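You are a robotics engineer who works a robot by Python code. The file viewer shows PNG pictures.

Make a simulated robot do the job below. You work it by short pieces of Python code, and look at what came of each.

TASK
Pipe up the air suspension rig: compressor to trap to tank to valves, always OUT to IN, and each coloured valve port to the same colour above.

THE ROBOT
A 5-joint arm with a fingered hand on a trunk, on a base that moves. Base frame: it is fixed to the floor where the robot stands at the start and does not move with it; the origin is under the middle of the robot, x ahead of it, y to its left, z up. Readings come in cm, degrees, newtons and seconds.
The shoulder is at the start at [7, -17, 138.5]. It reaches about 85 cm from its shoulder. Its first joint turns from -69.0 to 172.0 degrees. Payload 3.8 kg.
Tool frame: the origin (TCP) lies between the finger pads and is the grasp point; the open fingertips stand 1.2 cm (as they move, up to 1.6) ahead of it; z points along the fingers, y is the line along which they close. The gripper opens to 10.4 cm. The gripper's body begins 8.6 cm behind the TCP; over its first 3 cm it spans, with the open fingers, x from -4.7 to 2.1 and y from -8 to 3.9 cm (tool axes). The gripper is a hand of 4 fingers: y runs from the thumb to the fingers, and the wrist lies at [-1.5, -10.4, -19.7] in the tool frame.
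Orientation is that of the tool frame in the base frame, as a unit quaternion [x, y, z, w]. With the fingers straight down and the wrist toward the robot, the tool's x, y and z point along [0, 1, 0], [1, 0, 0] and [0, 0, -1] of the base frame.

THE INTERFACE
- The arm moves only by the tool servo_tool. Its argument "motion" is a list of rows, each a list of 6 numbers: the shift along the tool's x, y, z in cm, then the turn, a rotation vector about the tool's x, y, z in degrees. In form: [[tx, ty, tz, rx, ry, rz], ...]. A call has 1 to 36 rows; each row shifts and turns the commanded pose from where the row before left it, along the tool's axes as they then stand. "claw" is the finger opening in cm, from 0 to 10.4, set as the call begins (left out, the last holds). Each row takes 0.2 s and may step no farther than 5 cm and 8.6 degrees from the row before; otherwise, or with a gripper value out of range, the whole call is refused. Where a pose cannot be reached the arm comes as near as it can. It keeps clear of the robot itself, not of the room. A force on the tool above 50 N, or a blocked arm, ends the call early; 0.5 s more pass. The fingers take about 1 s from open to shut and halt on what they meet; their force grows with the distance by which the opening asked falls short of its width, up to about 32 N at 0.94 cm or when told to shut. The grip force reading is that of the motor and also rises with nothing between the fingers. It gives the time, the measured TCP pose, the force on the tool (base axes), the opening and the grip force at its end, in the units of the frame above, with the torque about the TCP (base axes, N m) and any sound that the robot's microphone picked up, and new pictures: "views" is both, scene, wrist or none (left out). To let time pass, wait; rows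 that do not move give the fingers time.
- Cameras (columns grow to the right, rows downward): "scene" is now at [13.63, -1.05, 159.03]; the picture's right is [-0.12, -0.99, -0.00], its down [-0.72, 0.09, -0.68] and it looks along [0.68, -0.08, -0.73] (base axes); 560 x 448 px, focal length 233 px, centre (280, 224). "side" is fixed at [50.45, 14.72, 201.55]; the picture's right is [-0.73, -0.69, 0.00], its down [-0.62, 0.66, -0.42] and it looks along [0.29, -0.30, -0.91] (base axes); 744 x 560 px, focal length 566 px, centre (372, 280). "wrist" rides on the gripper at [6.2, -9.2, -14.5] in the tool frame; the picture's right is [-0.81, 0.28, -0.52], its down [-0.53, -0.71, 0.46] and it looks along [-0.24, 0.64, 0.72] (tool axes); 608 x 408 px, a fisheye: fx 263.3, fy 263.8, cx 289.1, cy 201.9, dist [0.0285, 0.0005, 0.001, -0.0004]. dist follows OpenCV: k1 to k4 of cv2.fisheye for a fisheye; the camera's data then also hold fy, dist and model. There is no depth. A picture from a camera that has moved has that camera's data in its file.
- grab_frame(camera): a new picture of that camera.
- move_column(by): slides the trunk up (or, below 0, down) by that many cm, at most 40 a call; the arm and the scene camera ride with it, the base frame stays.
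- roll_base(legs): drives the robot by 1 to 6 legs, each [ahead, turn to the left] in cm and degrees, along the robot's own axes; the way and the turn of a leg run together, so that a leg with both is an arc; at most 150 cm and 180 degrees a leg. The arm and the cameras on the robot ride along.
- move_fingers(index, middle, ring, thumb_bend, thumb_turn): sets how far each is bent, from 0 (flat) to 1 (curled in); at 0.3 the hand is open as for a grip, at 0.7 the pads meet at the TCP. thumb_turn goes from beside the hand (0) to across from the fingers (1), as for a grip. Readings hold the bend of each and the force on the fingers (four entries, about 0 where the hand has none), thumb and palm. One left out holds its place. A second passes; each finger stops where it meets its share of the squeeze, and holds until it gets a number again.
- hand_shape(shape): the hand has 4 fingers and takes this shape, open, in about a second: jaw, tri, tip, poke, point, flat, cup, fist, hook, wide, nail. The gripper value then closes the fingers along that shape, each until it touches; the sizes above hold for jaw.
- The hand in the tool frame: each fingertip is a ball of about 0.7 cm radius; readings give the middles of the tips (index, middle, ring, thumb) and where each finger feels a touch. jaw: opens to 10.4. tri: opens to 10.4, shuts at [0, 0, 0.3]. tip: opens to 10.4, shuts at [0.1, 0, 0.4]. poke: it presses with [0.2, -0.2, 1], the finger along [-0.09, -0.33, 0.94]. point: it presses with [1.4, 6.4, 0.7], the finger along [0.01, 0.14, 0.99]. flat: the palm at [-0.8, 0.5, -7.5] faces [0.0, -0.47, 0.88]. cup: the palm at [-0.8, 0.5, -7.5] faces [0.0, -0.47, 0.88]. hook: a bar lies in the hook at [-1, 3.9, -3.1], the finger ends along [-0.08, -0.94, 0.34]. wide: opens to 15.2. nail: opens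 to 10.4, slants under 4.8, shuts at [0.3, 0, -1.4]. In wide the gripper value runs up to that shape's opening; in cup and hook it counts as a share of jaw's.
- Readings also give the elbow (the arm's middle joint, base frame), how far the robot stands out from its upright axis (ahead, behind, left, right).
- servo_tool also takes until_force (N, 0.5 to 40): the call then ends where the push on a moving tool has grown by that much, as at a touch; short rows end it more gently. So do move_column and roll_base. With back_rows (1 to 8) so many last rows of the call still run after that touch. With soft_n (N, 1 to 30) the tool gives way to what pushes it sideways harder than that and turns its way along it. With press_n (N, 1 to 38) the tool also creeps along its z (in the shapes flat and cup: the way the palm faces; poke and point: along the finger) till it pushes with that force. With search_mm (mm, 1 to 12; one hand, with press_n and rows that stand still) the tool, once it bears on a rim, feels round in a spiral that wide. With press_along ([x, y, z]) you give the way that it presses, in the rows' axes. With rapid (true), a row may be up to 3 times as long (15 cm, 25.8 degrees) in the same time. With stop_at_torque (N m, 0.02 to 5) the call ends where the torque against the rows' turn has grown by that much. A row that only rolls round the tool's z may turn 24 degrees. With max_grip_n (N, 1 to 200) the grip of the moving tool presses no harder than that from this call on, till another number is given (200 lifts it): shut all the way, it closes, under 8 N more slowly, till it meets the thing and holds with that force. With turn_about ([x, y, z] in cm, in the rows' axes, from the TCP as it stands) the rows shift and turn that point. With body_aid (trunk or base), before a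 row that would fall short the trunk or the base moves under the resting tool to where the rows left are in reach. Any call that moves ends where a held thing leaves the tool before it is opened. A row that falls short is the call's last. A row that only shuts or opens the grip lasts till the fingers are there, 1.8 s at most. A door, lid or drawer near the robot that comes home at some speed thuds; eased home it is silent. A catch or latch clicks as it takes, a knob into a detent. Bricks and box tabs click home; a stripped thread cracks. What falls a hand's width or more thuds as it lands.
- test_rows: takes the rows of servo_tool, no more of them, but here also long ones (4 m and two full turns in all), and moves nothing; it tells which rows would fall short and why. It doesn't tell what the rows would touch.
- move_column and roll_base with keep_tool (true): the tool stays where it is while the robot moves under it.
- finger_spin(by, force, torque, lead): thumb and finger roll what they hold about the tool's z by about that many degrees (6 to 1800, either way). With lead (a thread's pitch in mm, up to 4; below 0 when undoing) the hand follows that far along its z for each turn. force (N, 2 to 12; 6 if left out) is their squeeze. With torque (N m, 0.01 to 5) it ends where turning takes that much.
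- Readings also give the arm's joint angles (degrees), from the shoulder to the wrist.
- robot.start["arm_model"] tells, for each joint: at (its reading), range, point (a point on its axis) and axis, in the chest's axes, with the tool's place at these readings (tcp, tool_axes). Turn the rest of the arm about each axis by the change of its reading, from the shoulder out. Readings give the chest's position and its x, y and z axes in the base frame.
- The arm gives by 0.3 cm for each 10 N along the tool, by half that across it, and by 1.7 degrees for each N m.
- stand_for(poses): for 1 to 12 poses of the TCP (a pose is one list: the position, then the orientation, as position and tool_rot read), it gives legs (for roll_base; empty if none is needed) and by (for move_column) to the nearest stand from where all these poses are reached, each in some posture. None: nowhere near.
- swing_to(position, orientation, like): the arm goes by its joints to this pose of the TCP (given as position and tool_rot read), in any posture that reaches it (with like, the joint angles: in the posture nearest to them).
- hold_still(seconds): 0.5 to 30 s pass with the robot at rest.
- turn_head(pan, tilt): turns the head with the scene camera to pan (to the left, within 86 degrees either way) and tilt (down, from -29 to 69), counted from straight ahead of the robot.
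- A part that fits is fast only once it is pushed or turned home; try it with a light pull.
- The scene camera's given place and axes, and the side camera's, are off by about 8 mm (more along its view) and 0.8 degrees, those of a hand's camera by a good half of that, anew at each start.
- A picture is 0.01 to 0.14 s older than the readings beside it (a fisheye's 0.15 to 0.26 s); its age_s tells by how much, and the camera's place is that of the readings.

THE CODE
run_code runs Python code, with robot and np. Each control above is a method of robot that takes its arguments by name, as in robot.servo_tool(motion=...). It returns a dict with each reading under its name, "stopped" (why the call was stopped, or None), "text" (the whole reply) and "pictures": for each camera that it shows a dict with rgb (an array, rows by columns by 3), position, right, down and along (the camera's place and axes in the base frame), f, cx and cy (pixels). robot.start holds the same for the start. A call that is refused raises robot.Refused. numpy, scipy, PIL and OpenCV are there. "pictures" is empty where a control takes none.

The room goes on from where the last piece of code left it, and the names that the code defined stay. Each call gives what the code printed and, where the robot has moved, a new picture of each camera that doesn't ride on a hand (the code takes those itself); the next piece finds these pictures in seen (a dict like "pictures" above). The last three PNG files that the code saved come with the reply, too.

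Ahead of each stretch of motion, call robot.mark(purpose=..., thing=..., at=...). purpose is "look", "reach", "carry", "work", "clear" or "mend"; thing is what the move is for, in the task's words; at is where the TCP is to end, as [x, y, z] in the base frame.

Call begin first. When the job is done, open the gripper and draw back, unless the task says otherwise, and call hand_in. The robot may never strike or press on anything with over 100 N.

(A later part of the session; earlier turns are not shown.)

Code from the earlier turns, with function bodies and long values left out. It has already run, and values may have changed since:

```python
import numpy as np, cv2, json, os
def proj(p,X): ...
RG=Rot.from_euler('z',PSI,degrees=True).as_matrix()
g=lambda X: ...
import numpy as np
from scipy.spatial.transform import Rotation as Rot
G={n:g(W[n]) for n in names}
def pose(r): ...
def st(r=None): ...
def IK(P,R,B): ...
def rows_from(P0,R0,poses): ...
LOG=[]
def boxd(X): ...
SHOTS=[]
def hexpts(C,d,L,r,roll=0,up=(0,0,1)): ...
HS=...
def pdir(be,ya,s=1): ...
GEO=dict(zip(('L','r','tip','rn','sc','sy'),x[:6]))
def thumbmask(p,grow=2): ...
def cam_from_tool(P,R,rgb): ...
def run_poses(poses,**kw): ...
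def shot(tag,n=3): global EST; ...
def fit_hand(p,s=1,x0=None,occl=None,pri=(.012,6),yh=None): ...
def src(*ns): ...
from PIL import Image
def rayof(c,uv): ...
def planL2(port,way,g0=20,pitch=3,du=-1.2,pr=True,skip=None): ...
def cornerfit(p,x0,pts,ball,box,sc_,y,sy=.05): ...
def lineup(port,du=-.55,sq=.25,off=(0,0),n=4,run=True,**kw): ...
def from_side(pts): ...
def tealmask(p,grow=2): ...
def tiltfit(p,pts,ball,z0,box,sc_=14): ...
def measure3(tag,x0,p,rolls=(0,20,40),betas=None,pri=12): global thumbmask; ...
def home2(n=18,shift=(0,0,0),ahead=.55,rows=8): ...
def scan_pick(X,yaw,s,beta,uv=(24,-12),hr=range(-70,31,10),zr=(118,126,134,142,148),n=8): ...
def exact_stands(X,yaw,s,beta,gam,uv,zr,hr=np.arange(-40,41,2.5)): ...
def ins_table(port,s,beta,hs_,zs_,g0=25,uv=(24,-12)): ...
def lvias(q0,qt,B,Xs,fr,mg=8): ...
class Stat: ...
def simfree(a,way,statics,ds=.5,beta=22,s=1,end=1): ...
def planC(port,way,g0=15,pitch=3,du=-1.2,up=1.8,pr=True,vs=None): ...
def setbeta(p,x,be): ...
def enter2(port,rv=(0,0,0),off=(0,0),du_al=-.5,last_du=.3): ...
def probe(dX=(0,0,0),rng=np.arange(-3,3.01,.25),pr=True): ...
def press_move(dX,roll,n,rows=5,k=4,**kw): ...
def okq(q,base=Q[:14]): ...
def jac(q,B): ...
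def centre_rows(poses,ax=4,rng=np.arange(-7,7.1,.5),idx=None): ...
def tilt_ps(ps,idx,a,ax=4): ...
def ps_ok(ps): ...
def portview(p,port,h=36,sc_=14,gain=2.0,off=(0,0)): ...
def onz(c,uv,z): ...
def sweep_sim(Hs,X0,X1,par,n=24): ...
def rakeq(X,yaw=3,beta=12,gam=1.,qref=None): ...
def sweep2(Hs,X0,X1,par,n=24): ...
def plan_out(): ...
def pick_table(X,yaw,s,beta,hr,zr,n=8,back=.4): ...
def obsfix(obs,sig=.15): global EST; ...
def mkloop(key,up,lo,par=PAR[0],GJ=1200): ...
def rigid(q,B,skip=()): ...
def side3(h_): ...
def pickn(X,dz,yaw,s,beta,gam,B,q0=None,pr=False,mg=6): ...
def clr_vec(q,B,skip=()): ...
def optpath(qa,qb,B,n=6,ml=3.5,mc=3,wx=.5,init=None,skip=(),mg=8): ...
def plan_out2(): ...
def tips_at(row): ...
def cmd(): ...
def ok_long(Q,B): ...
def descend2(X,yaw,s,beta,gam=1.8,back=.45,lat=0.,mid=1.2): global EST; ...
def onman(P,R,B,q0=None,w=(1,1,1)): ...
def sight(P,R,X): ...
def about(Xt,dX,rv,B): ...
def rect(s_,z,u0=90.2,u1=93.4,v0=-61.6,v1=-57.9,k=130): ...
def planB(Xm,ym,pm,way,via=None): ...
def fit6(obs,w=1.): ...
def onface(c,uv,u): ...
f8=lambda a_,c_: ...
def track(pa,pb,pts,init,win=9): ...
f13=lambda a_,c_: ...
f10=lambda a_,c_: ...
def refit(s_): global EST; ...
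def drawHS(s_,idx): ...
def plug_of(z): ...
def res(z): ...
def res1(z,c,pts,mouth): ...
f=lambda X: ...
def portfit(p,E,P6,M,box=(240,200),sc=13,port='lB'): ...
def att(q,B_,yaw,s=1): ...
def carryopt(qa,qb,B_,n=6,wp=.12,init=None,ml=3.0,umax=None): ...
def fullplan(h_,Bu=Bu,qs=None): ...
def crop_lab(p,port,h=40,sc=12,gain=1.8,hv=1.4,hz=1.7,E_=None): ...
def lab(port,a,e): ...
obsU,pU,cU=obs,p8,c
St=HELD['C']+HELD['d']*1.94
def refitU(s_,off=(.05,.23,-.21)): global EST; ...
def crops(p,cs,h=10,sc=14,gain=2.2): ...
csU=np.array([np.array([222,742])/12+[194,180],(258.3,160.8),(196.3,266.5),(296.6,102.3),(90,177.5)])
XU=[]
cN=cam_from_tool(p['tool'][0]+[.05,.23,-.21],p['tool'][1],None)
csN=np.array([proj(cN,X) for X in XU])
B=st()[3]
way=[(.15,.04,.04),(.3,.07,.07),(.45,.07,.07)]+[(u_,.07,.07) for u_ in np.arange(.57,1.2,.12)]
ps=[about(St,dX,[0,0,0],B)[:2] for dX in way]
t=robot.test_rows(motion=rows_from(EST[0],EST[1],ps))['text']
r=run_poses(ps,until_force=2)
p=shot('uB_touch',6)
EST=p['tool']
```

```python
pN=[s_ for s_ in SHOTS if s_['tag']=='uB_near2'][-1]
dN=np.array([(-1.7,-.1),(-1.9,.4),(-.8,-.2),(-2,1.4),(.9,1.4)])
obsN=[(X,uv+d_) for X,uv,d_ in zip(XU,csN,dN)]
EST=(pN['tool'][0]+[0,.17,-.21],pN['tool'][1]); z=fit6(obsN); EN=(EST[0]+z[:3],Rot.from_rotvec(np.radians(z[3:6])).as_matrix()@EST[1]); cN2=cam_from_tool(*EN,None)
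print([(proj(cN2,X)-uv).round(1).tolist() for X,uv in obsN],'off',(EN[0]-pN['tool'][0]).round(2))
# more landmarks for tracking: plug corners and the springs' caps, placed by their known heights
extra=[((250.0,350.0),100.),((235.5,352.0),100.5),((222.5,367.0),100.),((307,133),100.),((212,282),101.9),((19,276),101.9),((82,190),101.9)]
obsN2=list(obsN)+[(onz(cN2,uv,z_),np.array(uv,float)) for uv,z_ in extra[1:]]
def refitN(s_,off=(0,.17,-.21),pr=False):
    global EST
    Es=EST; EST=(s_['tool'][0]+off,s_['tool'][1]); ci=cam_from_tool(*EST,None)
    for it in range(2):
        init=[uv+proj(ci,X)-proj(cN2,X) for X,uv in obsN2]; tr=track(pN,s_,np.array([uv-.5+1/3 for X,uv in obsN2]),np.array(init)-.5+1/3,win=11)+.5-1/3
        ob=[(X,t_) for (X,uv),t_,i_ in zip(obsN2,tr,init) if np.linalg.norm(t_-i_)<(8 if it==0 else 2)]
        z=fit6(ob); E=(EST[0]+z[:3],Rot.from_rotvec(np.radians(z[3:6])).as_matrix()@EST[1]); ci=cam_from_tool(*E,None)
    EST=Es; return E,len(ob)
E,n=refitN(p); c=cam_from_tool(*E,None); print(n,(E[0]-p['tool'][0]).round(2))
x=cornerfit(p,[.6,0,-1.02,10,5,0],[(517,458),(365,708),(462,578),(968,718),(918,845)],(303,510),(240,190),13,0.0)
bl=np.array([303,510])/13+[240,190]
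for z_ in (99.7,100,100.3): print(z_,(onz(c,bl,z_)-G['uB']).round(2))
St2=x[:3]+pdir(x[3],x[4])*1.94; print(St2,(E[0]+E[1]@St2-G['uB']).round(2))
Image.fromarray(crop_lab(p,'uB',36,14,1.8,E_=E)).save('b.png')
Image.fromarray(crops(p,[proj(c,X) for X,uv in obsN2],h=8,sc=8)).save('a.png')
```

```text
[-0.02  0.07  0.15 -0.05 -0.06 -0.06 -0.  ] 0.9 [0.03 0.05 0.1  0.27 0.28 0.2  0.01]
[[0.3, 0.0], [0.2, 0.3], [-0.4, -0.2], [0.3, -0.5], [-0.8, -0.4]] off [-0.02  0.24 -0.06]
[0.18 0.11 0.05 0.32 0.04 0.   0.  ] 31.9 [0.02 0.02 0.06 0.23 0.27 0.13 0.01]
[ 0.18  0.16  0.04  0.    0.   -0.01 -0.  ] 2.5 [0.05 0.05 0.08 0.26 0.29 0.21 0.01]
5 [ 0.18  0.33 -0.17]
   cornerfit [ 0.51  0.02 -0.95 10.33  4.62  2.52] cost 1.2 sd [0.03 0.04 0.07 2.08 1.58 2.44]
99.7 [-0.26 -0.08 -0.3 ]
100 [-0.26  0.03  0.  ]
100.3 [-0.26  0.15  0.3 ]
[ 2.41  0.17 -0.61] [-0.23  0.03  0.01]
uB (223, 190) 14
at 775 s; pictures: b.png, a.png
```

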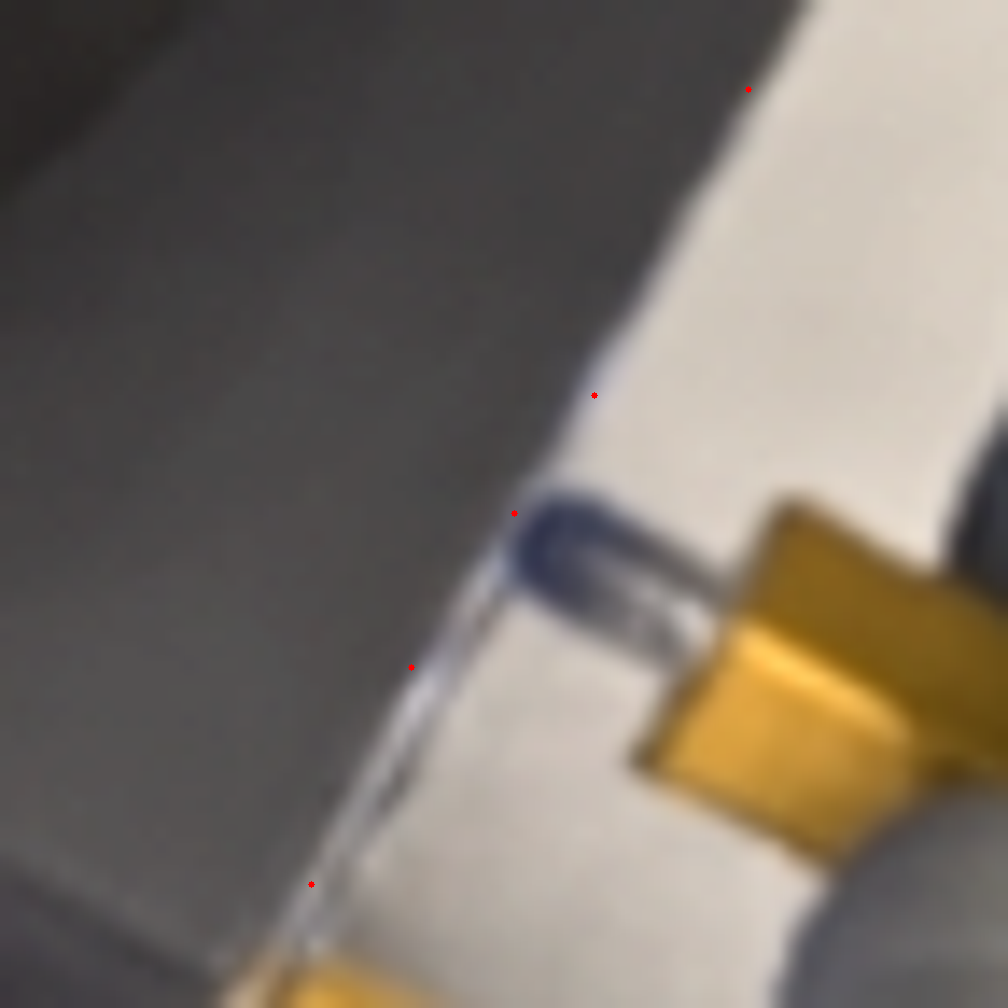

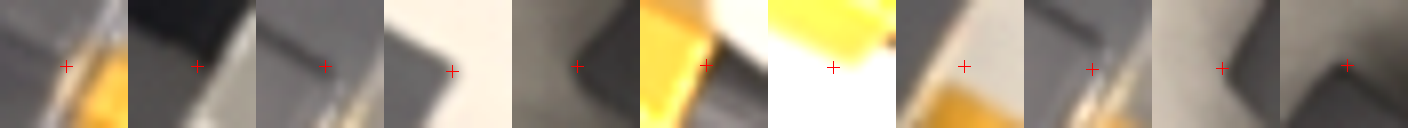

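```python
def tmid(r_):
    t=r_.get('touch')
    if not t or t[0] is None or t[3] is None: return None
    P,R=pose(r_); P,R=g(P),RG.T@R; ft=np.array(r_['fingertips']); return P+R@((np.array(t[0])+t[3])/2),P+R@((ft[0]+ft[3])/2),R
for i,r_ in enumerate(LOG):
    if r_.get('heard')=='snap' and r_['position'][2]>95:
        for j in range(i-3,i+3):
            m=tmid(LOG[j])
            if m is None: continue
            nm=min(G,key=lambda k:np.linalg.norm(G[k]-m[0])); F=g(LOG[j].get('mean force',LOG[j]['force']))
            print(nm,LOG[j]['time_s'],'touchmid',(m[0]-G[nm]).round(2),'balls',(m[1]-G[nm]).round(2),'F',F.round(1),'lean',np.degrees(np.arcsin(m[2][2,0])).round(0),'cz',LOG[j]['chest position'][2],LOG[j].get('heard',''))
        print()
for j in (-3,-2,-1):
    m=tmid(LOG[j]); print(LOG[j]['time_s'],(m[0]-G['uB']).round(2),(m[1]-G['uB']).round(2))
```

```text
uG 345.0 touchmid [-3.54 -0.12 -0.16] balls [-3.77  0.04 -0.06] F [-0.4  0.3  0.4] lean -27.0 cz 139.93 
uG 347.0 touchmid [-2.75 -0.12  0.05] balls [-3.12  0.    0.2 ] F [ 0.5 -1.1  0.2] lean -25.0 cz 139.93 
uG 348.3 touchmid [-2.27 -0.01 -0.2 ] balls [-2.85  0.09 -0.05] F [-3.  -0.3  0.7] lean -25.0 cz 139.82 
uG 350.4 touchmid [-1.74  0.07 -0.06] balls [-2.26  0.09  0.07] F [-11.1  -0.1   1. ] lean -25.0 cz 140.07 snap
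uG 352.2 touchmid [-1.75 -0.05  0.08] balls [-2.18 -0.1   0.18] F [ 2.  -2.4  0.9] lean -25.0 cz 139.93 

uP 374.6 touchmid [-2.39 -0.18 -0.02] balls [-2.79 -0.09  0.09] F [0.6 0.9 0.7] lean -20.0 cz 136.26 
uP 375.9 touchmid [-2.17 -0.14 -0.08] balls [-2.65 -0.03  0.1 ] F [-2.2  0.9 -1.8] lean -20.0 cz 136.25 
uP 376.9 touchmid [-1.98 -0.18 -0.19] balls [-2.48 -0.06 -0.08] F [-5.4  1.4 -1.8] lean -20.0 cz 136.25 
uP 378.7 touchmid [-1.43 -0.23 -0.08] balls [-1.96 -0.1  -0.02] F [-12.    1.2  -1.2] lean -20.0 cz 136.21 snap
uP 380.3 touchmid [-1.65 -0.14  0.05] balls [-2.04 -0.05  0.16] F [ 1.7 -0.8 -1.8] lean -20.0 cz 136.21 

uR 452.5 touchmid [-2.19 -0.   -0.2 ] balls [-2.44  0.05 -0.14] F [-2.9 -2.1 -1.6] lean -24.0 cz 122.58 
uR 453.6 touchmid [-2.11  0.01  0.01] balls [-2.43  0.06  0.13] F [-4.3  1.2 -3.6] lean -24.0 cz 122.57 
uR 454.6 touchmid [-1.74 -0.05  0.  ] balls [-2.26  0.1   0.05] F [-6.5  1.1 -3.1] lean -24.0 cz 122.61 
uR 456.4 touchmid [-1.2   0.05  0.09] balls [-1.76  0.17  0.15] F [-10.6   1.4  -3.8] lean -23.0 cz 122.66 snap
uR 458.0 touchmid [-1.55 -0.08  0.04] balls [-1.95 -0.08  0.18] F [ 1.8  0.3 -2.8] lean -24.0 cz 122.64 

uO 576.8 touchmid [-1.98 -0.33 -0.2 ] balls [-2.   -0.36  0.05] F [-5.6  2.3 -1.2] lean 21.0 cz 130.8 
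uO 578.1 touchmid [-1.77 -0.29 -0.13] balls [-1.81 -0.36  0.14] F [-7.  -0.3 -2.4] lean 21.0 cz 130.73 
uO 579.5 touchmid [-1.72  0.    0.12] balls [-1.72 -0.01  0.28] F [-5.  -0.7 -1. ] lean 21.0 cz 130.73 
uO 581.5 touchmid [-1.08 -0.19 -0.16] balls [-1.02 -0.21  0.11] F [-10.7   1.5  -2.4] lean 21.0 cz 130.62 snap
uO 582.6 touchmid [-1.16 -0.09 -0.02] balls [-1.29 -0.06  0.09] F [-1.1  0.4 -1.4] lean 21.0 cz 130.68 

uY 613.3 touchmid [-2.33 -0.26 -0.27] balls [-2.63 -0.2  -0.17] F [-0.5  0.5  0.9] lean -3.0 cz 119.33 
uY 614.6 touchmid [-1.93 -0.35 -0.27] balls [-2.48 -0.26 -0.15] F [-2.9  0.9  0.9] lean -3.0 cz 119.24 
uY 615.9 touchmid [-1.79 -0.37 -0.16] balls [-2.25 -0.2  -0.1 ] F [-7.8  1.4  0.5] lean -3.0 cz 119.33 
uY 618.1 touchmid [-1.29 -0.32 -0.11] balls [-1.79 -0.23 -0.04] F [-13.7   1.6   0.7] lean -4.0 cz 119.33 snap
uY 619.3 touchmid [-1.47 -0.17 -0.1 ] balls [-1.88 -0.13 -0.09] F [-0.5 -0.7  1.4] lean -4.0 cz 119.25 

771.8 [-4.01 -0.02 -0.12] [-3.99  0.03  0.28]
773.2 [-3.03 -0.15  0.01] [-3.01 -0.12  0.47]
775.0 [-2.46 -0.19  0.11] [-2.59 -0.25  0.59]
at 775 s; pictures: none, as the robot has not moved
```

```python
EST=cmd(); B=st()[3]; St=St2
way=[(-.03,-.03,-.12),(0,-.06,-.24)]+[(u_,-.06,-.24) for u_ in np.arange(.1,.72,.1)]
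ps=[about(St,dX,[0,0,0],B)[:2] for dX in way]
t=robot.test_rows(motion=rows_from(EST[0],EST[1],ps))['text']; assert t.startswith('every row'),t
r=run_poses(ps,until_force=2.5); print(r['fingertips'],r['finger forces'],r['wrist_torque'])
p=shot('uB_touch2',6); EST=p['tool']
E,n=refitN(p,(.1,.25,-.15)); print(n,(E[0]-p['tool'][0]).round(2),'ball-port',(E[0]+E[1]@St-G['uB']).round(2),(tmid(r)[0]-G['uB']).round(2))
Image.fromarray(np.clip(p['rgb']*1.8,0,255).astype(np.uint8)).crop((240,190,330,270)).resize((90*13,80*13),Image.BICUBIC).save('w2.png')
```

```text
cmd-EST [ 0.55 -0.23  0.34] [ 1.43 -0.26  0.12]
t=776.8 stop=stopped in row 6: the force on the tool changed by as much as was asked; the commanded pose now lies on the row's line, as far along as the tool got P=[ 90.05 -64.23  98.85] q=[ 56.2  32.8  39.2 -77.1  68.1] B=[ 24.12 -12.1    2.03 130.91] F=[ 0.1  0.2 -0.9] w=0.56 gf=20.1 {'touch': [[0.41, 0.43, -0.9], None, None, [0.19, -0.8, -0.89]], "joints allow a turn about the tool's z of": [0.0, 0.0], 'stopped in row 6': "the force on the tool changed by as much as was asked; the commanded pose now lies on the row's line, as far along as the tool got"}
   err [-0.55 -0.09  0.  ] [-1.15  0.18 -0.14]
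[[0.43, 0.93, -1.49], [-0.86, -0.21, -5.89], [-2.48, -0.32, -6.6], [0.38, -1.35, -1.42]] [20.4, 0.1, 0.1, 0.1, 19.8, 0.1] [0.0, -0.04, 0.01]
[-0.07 -0.    0.03  0.34 -0.1  -0.02  0.01] 8.7 [0.02 0.03 0.07 0.23 0.27 0.13 0.01]
[-0.07  0.03 -0.03  0.08 -0.06 -0.1   0.  ] 2.5 [0.03 0.03 0.08 0.28 0.29 0.14 0.01]
6 [ 0.03  0.28 -0.18] ball-port [-0.14 -0.11 -0.23] [-2.32 -0.18 -0.19]
at 777 s; pictures: scene, side, w2.png
```

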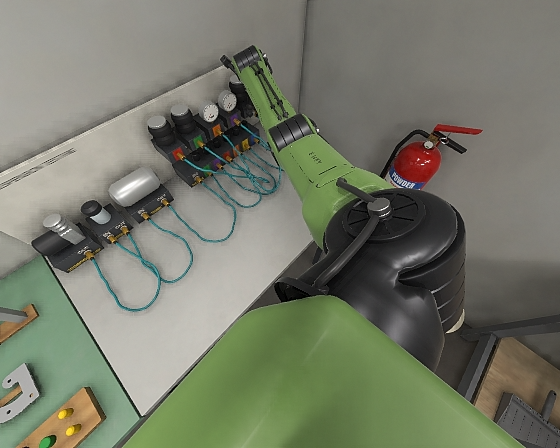

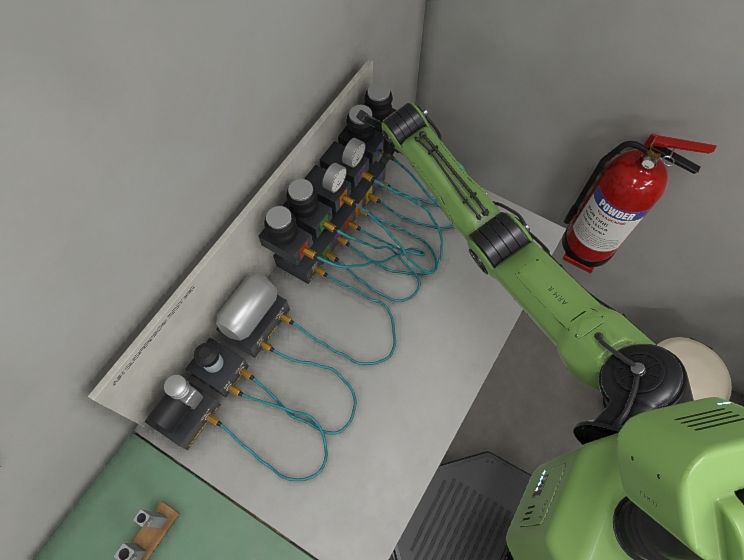

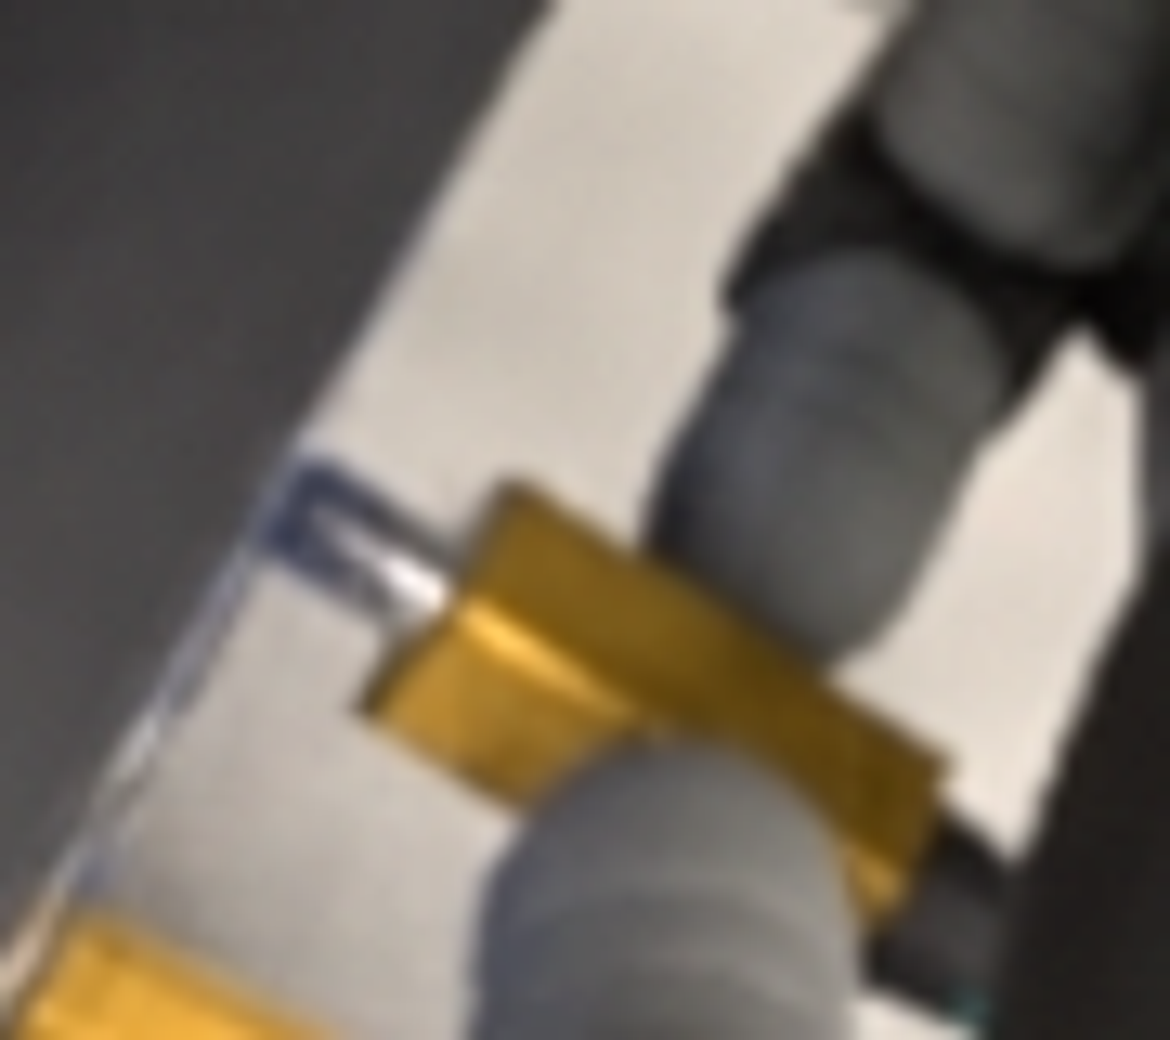

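```python
pts_=[(515,477),(358,707),(465,603),(952,762),(900,895)]
x=cornerfit(p,[.5,-.15,-.9,5,8,0],pts_,(303,508),(240,190),13,-.15)
print((E[1]@pdir(x[3],x[4])).round(3),(E[0]+E[1]@(x[:3]+pdir(x[3],x[4])*1.94)-G['uB']).round(2),(E[0]+E[1]@x[:3]-G['uB']).round(2))
occ=thumbmask(p)|tealmask(p)
for s_ in [s_ for s_ in SHOTS if s_['tag'] in('uB_near2','uB_touch','uB_touch2')]:
    xx,im=fit_hand(s_,1,[.55,-.05,-1.,6,7,0],thumbmask(s_)|tealmask(s_),pri=(.02,60),yh=-.15 if s_ is p else -.03)
c=cam_from_tool(*E,None); bl=np.array([303,508])/13+[240,190]
for z_ in (99.8,100,100.2): print(z_,(onz(c,bl,z_)-G['uB']).round(2))
print(E[1].round(3))
Image.fromarray(np.hstack([np.array(Image.fromarray(np.clip(s_['rgb']*1.8,0,255).astype(np.uint8)).crop((252,215,322,272)).resize((70*7,57*7),Image.LANCZOS)) for s_ in SHOTS if s_['tag'] in('uB_near2','uB_touch','uB_touch2')])).save('a.png')
```

```text
cornerfit [ 0.52 -0.17 -1.07 16.16 12.   53.15] cost 1.9 sd [0.03 0.04 0.07 1.56 1.04 1.76]
[ 0.99 -0.11 -0.09] [-0.18 -0.16 -0.32] [-2.11  0.05 -0.15]
uB_near2 C [ 0.53  0.09 -0.84] beta,yaw,roll [9.3 8.1 2.5] tip [ 2.67  0.4  -0.49] cost/n 0.75 thumb (np.float64(292.0), np.float64(259.0))
uB_touch C [ 0.54 -0.   -0.94] beta,yaw,roll [7.1 3.8 1.7] tip [ 2.71  0.14 -0.67] cost/n 0.73 thumb (np.float64(293.0), np.float64(260.0))
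uB_touch2 C [ 0.54 -0.1  -0.88] beta,yaw,roll [ 4.5  6.  -0.9] tip [ 2.71  0.13 -0.71] cost/n 0.48 thumb (np.float64(291.0), np.float64(260.0))
99.8 [-0.16 -0.1  -0.2 ]
100 [-0.16 -0.02  0.  ]
100.2 [-0.16  0.06  0.2 ]
[[ 0.97  0.08  0.22]
 [ 0.04 -0.98  0.21]
 [ 0.23 -0.2  -0.95]]
at 777 s; pictures: a.png
```

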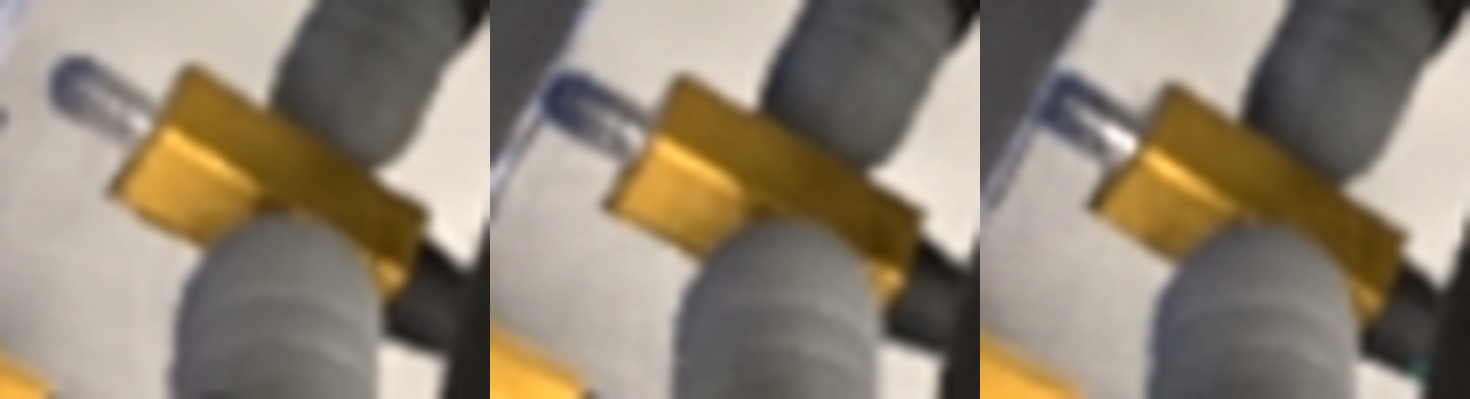

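```python
EST=cmd(); B=st()[3]; St=np.array([2.46,.08,-.75])
ps=[about(St,dX,rv,B)[:2] for dX,rv in (([.12,.01,0],[0,0,0]),([.25,.03,.01],[0,.3,0]),([.36,.05,.04],[0,.9,0]),([.42,.07,.12],[0,1.6,0]),([.47,.08,.2],[0,2.2,0]),([.5,.08,.25],[0,2.5,0]))]
ps+=[ps[-1]]*2
print(IK(*ps[-1],B)[0].round(0))
t=robot.test_rows(motion=rows_from(EST[0],EST[1],ps))['text']; assert t.startswith('every row'),t
r=run_poses(ps); print(r['fingertips'],r['finger forces'],r['wrist_torque'],g(r['mean force']).round(1))
p=shot('uB_in1',8); EST=p['tool']
E,n=refitN(p,(.05,.27,-.15)); print(n,(E[0]-p['tool'][0]).round(2),'ball-port',(E[0]+E[1]@St-G['uB']).round(2),(tmid(r)[0]-G['uB']).round(2))
Image.fromarray(np.clip(p['rgb']*1.8,0,255).astype(np.uint8)).crop((240,190,330,270)).resize((90*13,80*13),Image.BICUBIC).save('w2.png')
```

```text
cmd-EST [-0.05  0.12 -0.07] [ 0.21 -0.07  0.06]
[ 63.  32.  28. -75.  65.]
t=778.7 stop=None P=[ 90.12 -64.12  98.86] q=[ 62.9  32.6  28.2 -74.8  65.3] B=[ 24.01 -12.11   2.02 130.86] F=[-3.  -1.2 -3.3] w=0.41 gf=32.2 {'mean force': [-3.52, -2.65, -2.84], 'touch': [[0.26, 0.47, -0.79], None, None, [0.15, -0.67, -0.87]], "joints allow a turn about the tool's z of": [0.0, 0.0]}
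   err [-0.34 -0.15 -0.25] [ 0.09  0.1  -0.  ]
[[0.27, 0.96, -1.29], [-0.86, -0.21, -5.89], [-2.48, -0.32, -6.6], [0.31, -1.16, -1.41]] [30.1, 0.0, 0.0, 0.0, 27.1, 0.0] [0.01, 0.04, -0.06] [-4.  -1.9 -2.8]
[ 0.05  0.06  0.23 -0.08 -0.11 -0.21  0.01] 12.7 [0.02 0.03 0.07 0.24 0.28 0.13 0.01]
[ 0.06  0.08  0.14 -0.02  0.03 -0.27  0.  ] 1.5 [0.03 0.03 0.08 0.25 0.28 0.15 0.01]
6 [ 0.11  0.35 -0.01] ball-port [0.06 0.06 0.03] [-2.29 -0.2  -0.29]
at 779 s; pictures: scene, side, w2.png
```

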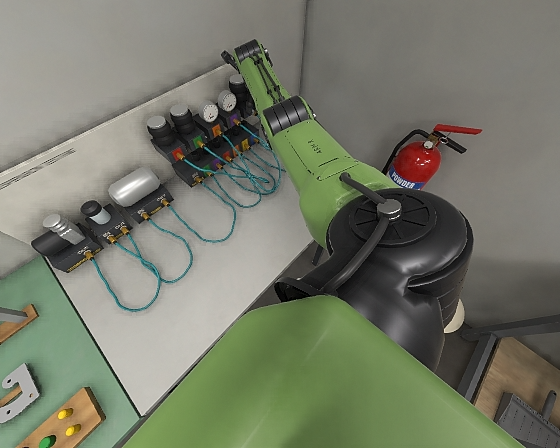

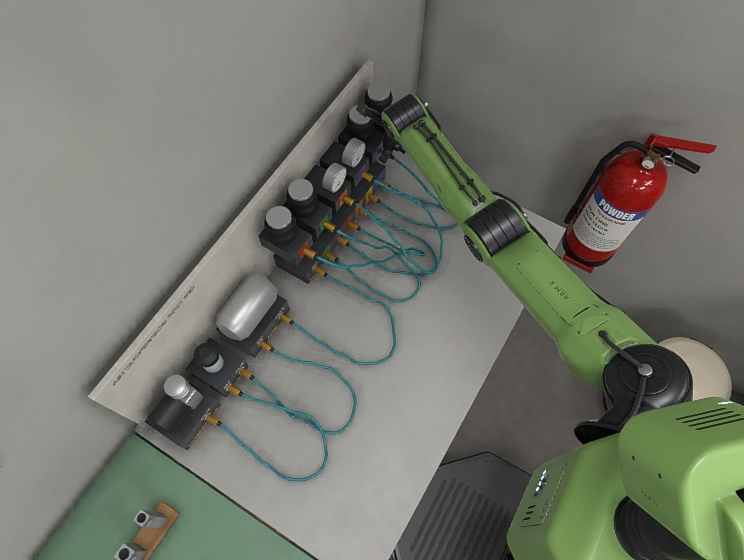

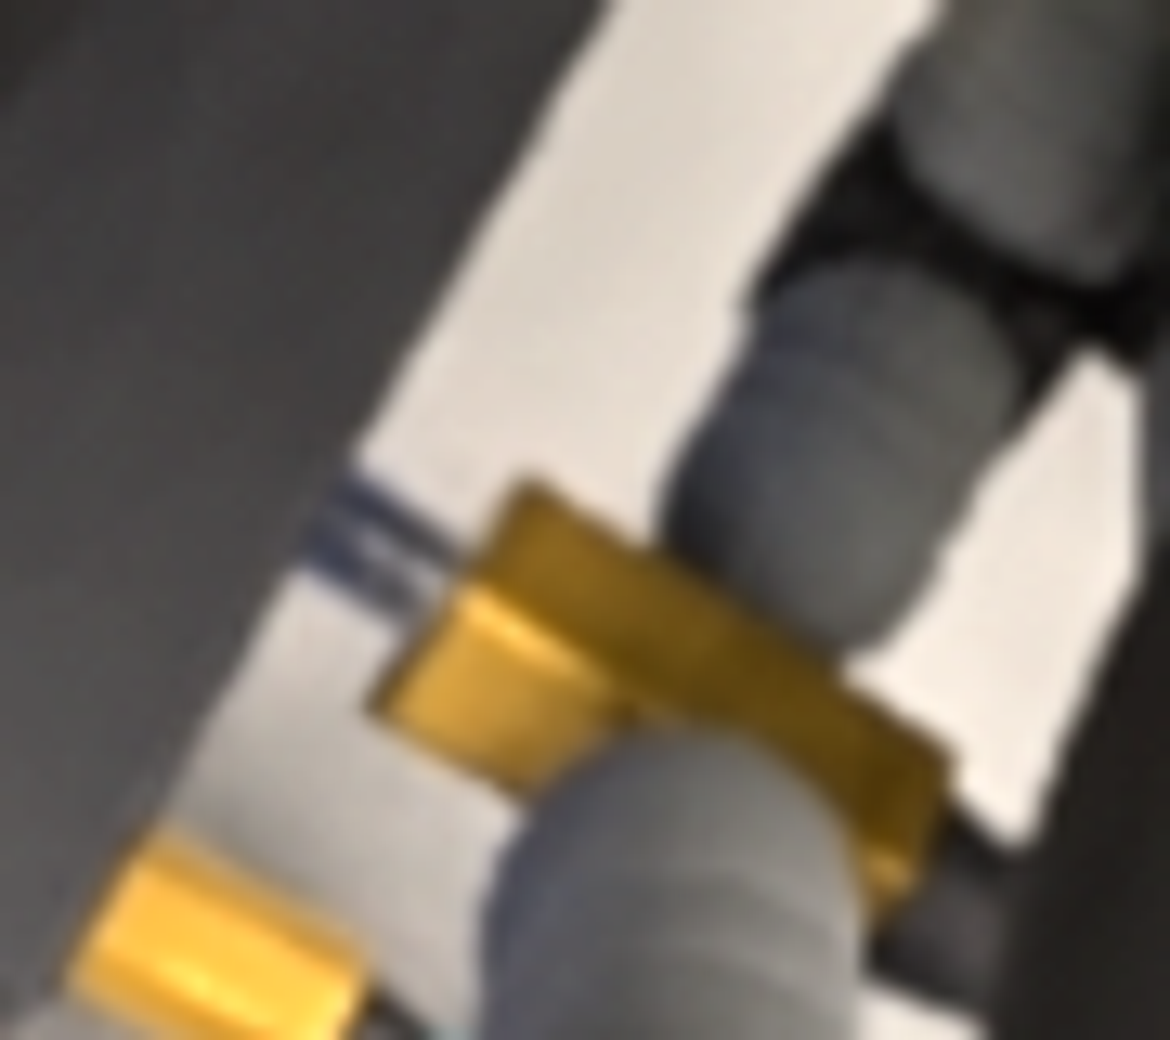

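```python
for yh in (-.1,):
  for x0 in ([.5,-.1,-.85,6,7,0],[.5,-.1,-.85,12,9,0]):
    xx,im=fit_hand(p,1,x0,thumbmask(p)|tealmask(p),pri=(.02,60),yh=yh)
    d=E[1]@pdir(xx[3],xx[4]); print(np.degrees(np.arcsin(d[1:])).round(1),(E[0]+E[1]@xx[:3]-G['uB']).round(2),(E[0]+E[1]@xx[:3]+d*1.94-G['uB']).round(2))
c=cam_from_tool(*E,None); print(c['position'],E[1].round(3))
im=np.array(Image.fromarray(np.clip(p['rgb']*1.8,0,255).astype(np.uint8)).crop((240,190,330,280)).resize((90*13,90*13),Image.BICUBIC))
f=lambda X:tuple(int(round(v)) for v in (proj(c,X)-[240,190])*13)
cv2.line(im,f(G['uB']),f(G['uB']-[4,0,0]),(0,255,255),1)
for X in hexpts(G['uB']-[.68+1.195,0,0],[1,0,0],GEO['L'],GEO['r'],14): cv2.circle(im,f(X),4,(255,0,0),-1)
Image.fromarray(im).save('a.png')
Image.fromarray(np.clip(p['rgb']*1.3,0,255).astype(np.uint8)).resize((1216,816),Image.BICUBIC).save('w.png')
X=E[0]+HS[:,:3]@E[1].T; D=boxd(X)-HS[:,3:4]; print([(i,int(D[i].argmin()),round(float(D[i].min()),2)) for i in range(len(HS)) if D[i].min()<2.5],X[:3].round(1))
```

```text
uB_in1 C [ 0.55 -0.11 -0.95] beta,yaw,roll [5.2 6.3 1.1] tip [ 2.72  0.13 -0.75] cost/n 0.71 thumb (np.float64(292.0), np.float64(260.0))
[-3.1  4.8] [-1.87  0.14 -0.11] [0.06 0.03 0.05]
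uB_in1 C [ 0.54 -0.09 -0.94] beta,yaw,roll [5.2 6.1 0.4] tip [ 2.71  0.14 -0.74] cost/n 0.71 thumb (np.float64(292.0), np.float64(260.0))
[-2.9  4.8] [-1.87  0.12 -0.13] [0.06 0.02 0.03]
[ 92.77 -59.27 114.84] [[ 0.98  0.08  0.18]
 [ 0.03 -0.96  0.27]
 [ 0.2  -0.26 -0.94]]
[(0, 11, 2.06), (1, 11, 0.71), (2, 11, 0.91), (4, 11, 2.23), (5, 11, 2.29), (9, 11, 1.48), (10, 13, 2.29)] [[ 90.4 -68.1 104.8]
 [ 90.4 -69.2 101.1]
 [ 90.4 -67.1  99.8]]
at 779 s; pictures: a.png, w.png
```

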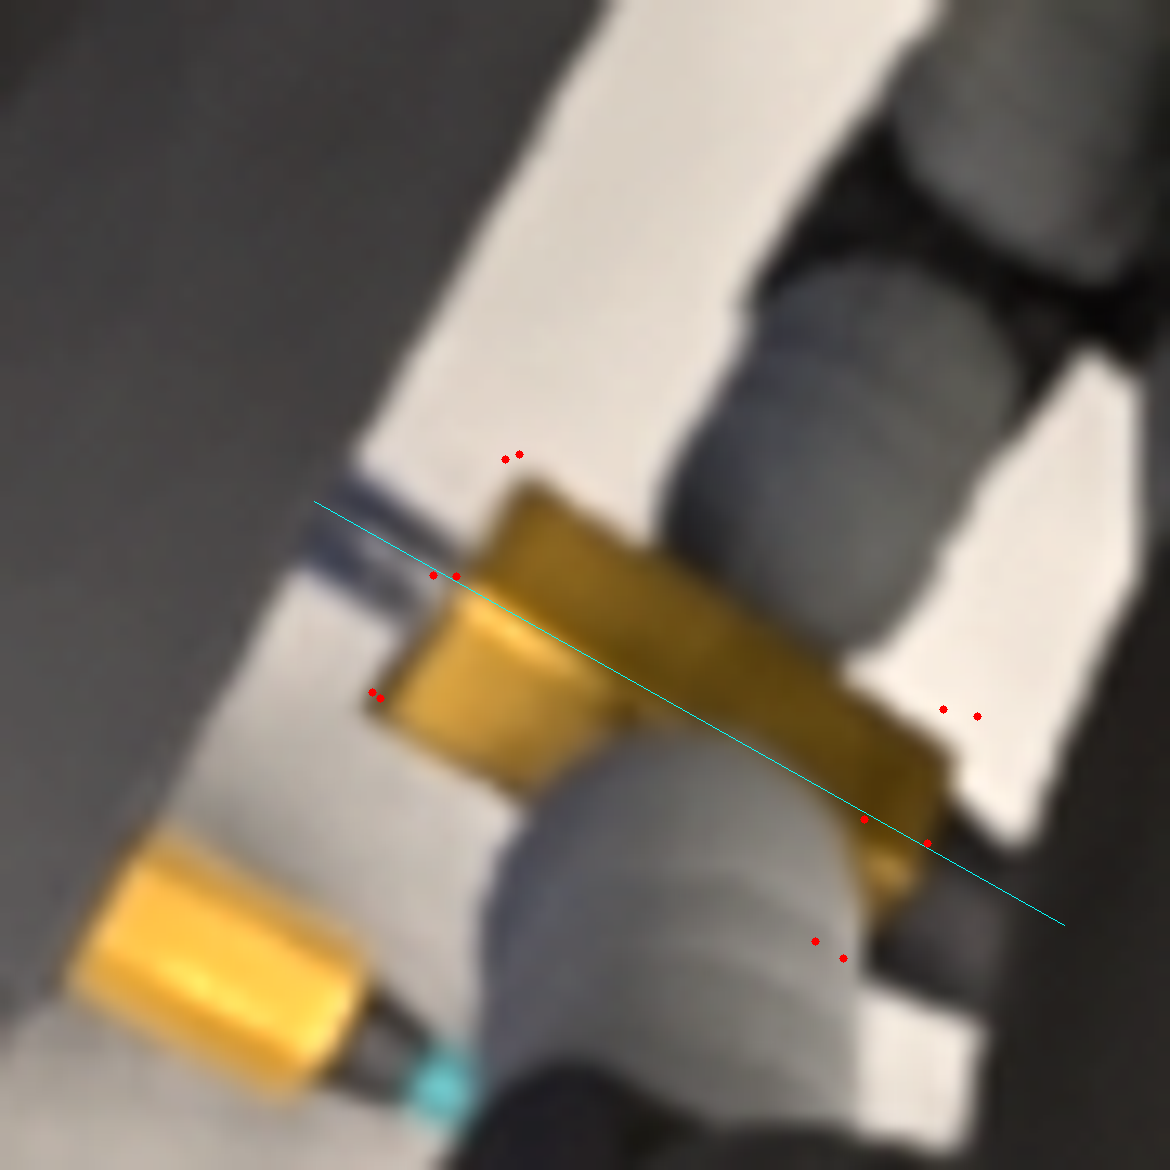

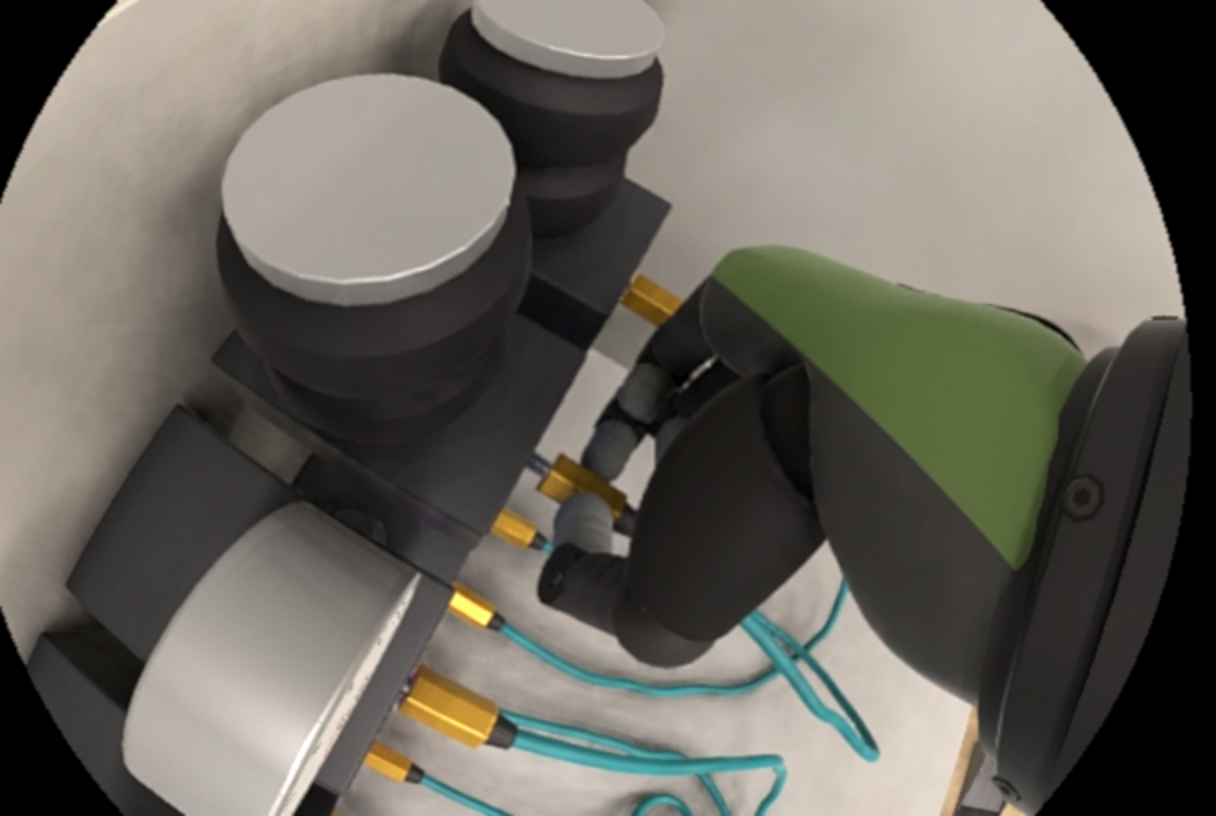

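```python
EST=cmd(); B=st()[3]; Xg=np.array([.25,-.1,-.9])
for du in (0,.3,.6,.9,1.2,1.4):
    P1,R1,x=about(Xg,[du,0,.1*du],[0,0,0],B); q_=IK(P1,R1,B)
    print(du,x.round(2),q_[0].round(1),robot.test_rows(motion=rows_from(EST[0],EST[1],[(P1,R1)]))['text'][:60].replace('\n',' '))
for du,a in ((1.2,-1),(1.2,-2)):
    P1,R1,x=about(Xg,[du,0,.1*du],[0,a,0],B); q_=IK(P1,R1,B)
    print(du,a,x.round(2),q_[0].round(1))
```

```text
cmd-EST [0.37 0.13 0.35] [-0.09 -0.09  0.01]
0 [ 0.47 -0.13  0.04] [ 64.2  32.5  26.5 -74.2  65. ] every row is in reach fingertips at the last pose, as now be
0.3 [ 1.15 -0.6   0.16] [ 66.2  32.4  23.  -72.2  64.5] every row is in reach fingertips at the last pose, as now be
0.6 [ 1.3  -1.24  0.31] [ 67.1  32.4  21.2 -70.7  64.4] every row is in reach fingertips at the last pose, as now be
0.9 [ 4.38 -0.18  0.15] [ 73.   33.   11.  -67.9  62.3] would fall short: row 1 (row 1: the arm is stretched; short 
1.2 [ 4.41 -0.19  0.15] [ 73.1  33.1  11.  -68.   62.3] would fall short: row 1 (row 1: the arm is stretched; short 
1.4 [ 4.43 -0.19  0.16] [ 73.2  33.1  11.  -68.   62.2] would fall short: row 1 (row 1: the arm is stretched; short 
1.2 -1 [ 3.97 -0.17  0.15] [ 72.9  32.9  11.  -66.8  62.8]
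1.2 -2 [ 0.87 -0.76  0.2 ] [ 67.1  32.1  20.9 -69.   65. ]
at 779 s; pictures: scene, side
```

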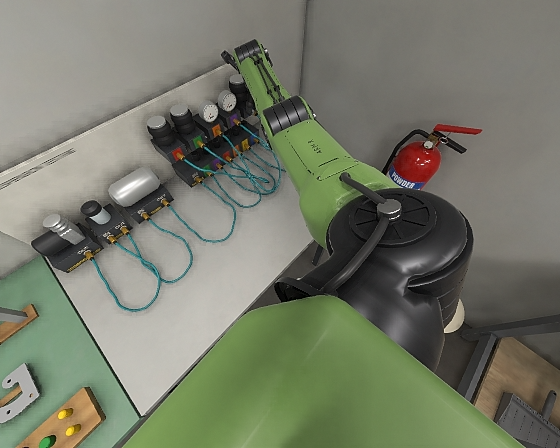

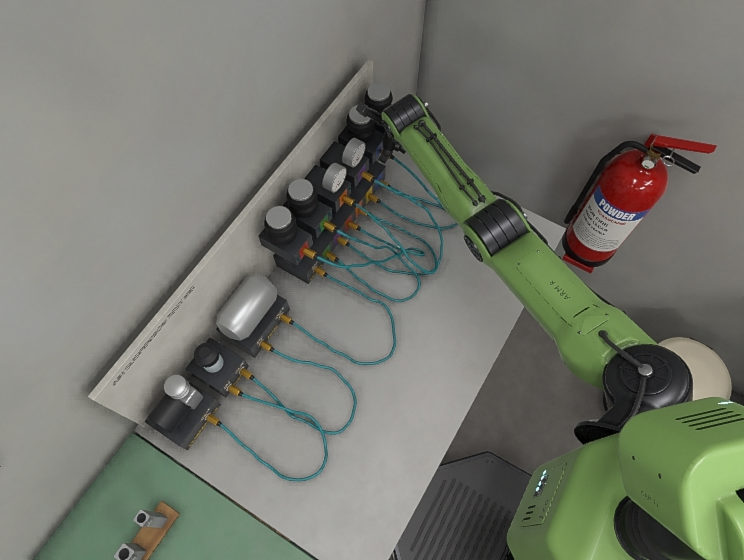

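```python
for du,a,yw in ((.6,-1,1),(.6,-.6,1.5),(1.2,-2,2),(1.25,-2.3,2),(1.25,-1.8,3)):
    P1,R1,x=about(Xg,[du,0,.1*du],[0,a,yw],B); q_=IK(P1,R1,B); print(du,a,yw,x.round(2),q_[0].round(1))
ps=[about(Xg,[.62*f_,-.02*f_,.07*f_],[0,-1.1*f_,1.1*f_],B)[:2] for f_ in (.2,.4,.6,.8,1)]; ps+=[ps[-1]]*2
t=robot.test_rows(motion=rows_from(EST[0],EST[1],ps))['text']; assert t.startswith('every row'),t
r=run_poses(ps); print(r['fingertips'],r['finger forces'],r['wrist_torque'],g(r['mean force']).round(1))
p=shot('uB_in2',8); EST=p['tool']
E,n=refitN(p,(.08,.3,-.1)); print(n,(E[0]-p['tool'][0]).round(2),'ball-port',(E[0]+E[1]@St-G['uB']).round(2),(tmid(r)[0]-G['uB']).round(2))
Image.fromarray(np.clip(p['rgb']*1.8,0,255).astype(np.uint8)).crop((240,190,330,270)).resize((90*13,80*13),Image.BICUBIC).save('w2.png')
xx,im=fit_hand(p,1,[.5,-.1,-.9,6,5,0],thumbmask(p)|tealmask(p),pri=(.02,60),yh=-.1)
d=E[1]@pdir(xx[3],xx[4]); print(np.degrees(np.arcsin(d[1:])).round(1),(E[0]+E[1]@xx[:3]-G['uB']).round(2),(E[0]+E[1]@xx[:3]+d*1.94-G['uB']).round(2))
```

```text
0.6 -1 1 [ 0.43 -0.18  0.05] [ 65.7  32.3  23.7 -71.5  64. ]
0.6 -0.6 1.5 [ 0.64 -0.38  0.1 ] [ 66.5  32.3  22.2 -70.9  63.2]
1.2 -2 2 [ 0.33 -0.32  0.08] [ 67.3  32.2  20.7 -68.5  63. ]
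1.25 -2.3 2 [ 0.21 -0.17  0.04] [ 67.1  32.1  21.  -68.5  63.1]
1.25 -1.8 3 [ 0.18 -0.41  0.1 ] [ 67.8  32.2  19.7 -67.8  61.8]
t=780.2 stop=None P=[ 90.54 -64.18  99.04] q=[ 66.   32.6  22.4 -71.   63.7] B=[ 23.75 -12.13   2.01 130.91] F=[-11.4  -1.5  -1.6] w=0.39 gf=31.8 {'mean force': [-9.93, -3.74, -2.53], 'touch': [[0.17, 0.48, -0.88], None, None, [0.24, -0.71, -0.96]], "joints allow a turn about the tool's z of": [0.0, 0.0]}
   err [-0.59 -0.17 -0.24] [ 0.43  0.43 -0.12]
[[0.27, 0.96, -1.29], [-0.86, -0.21, -5.89], [-2.48, -0.32, -6.6], [0.38, -1.13, -1.54]] [31.3, 0.0, 0.0, 0.0, 29.0, 0.0] [0.03, -0.06, -0.03] [-10.5  -1.6  -2.5]
[ 0.01 -0.07  0.1  -0.06  0.07 -0.12  0.01] 4.7 [0.03 0.03 0.07 0.25 0.28 0.13 0.01]
[ 0.02 -0.08  0.13  0.03  0.01 -0.14  0.01] 3.9 [0.03 0.03 0.08 0.29 0.29 0.14 0.01]
5 [0.1  0.22 0.03] ball-port [ 0.45 -0.09  0.29] [-1.9  -0.27 -0.02]
uB_in2 C [ 0.39 -0.05 -0.9 ] beta,yaw,roll [10.7  5.1  0.5] tip [ 2.54  0.14 -0.49] cost/n 0.48 thumb (np.float64(293.0), np.float64(260.0))
[0.7 0.8] [-1.6  -0.1   0.01] [ 0.33 -0.07  0.04]
at 780 s; pictures: scene, side, w2.png
```

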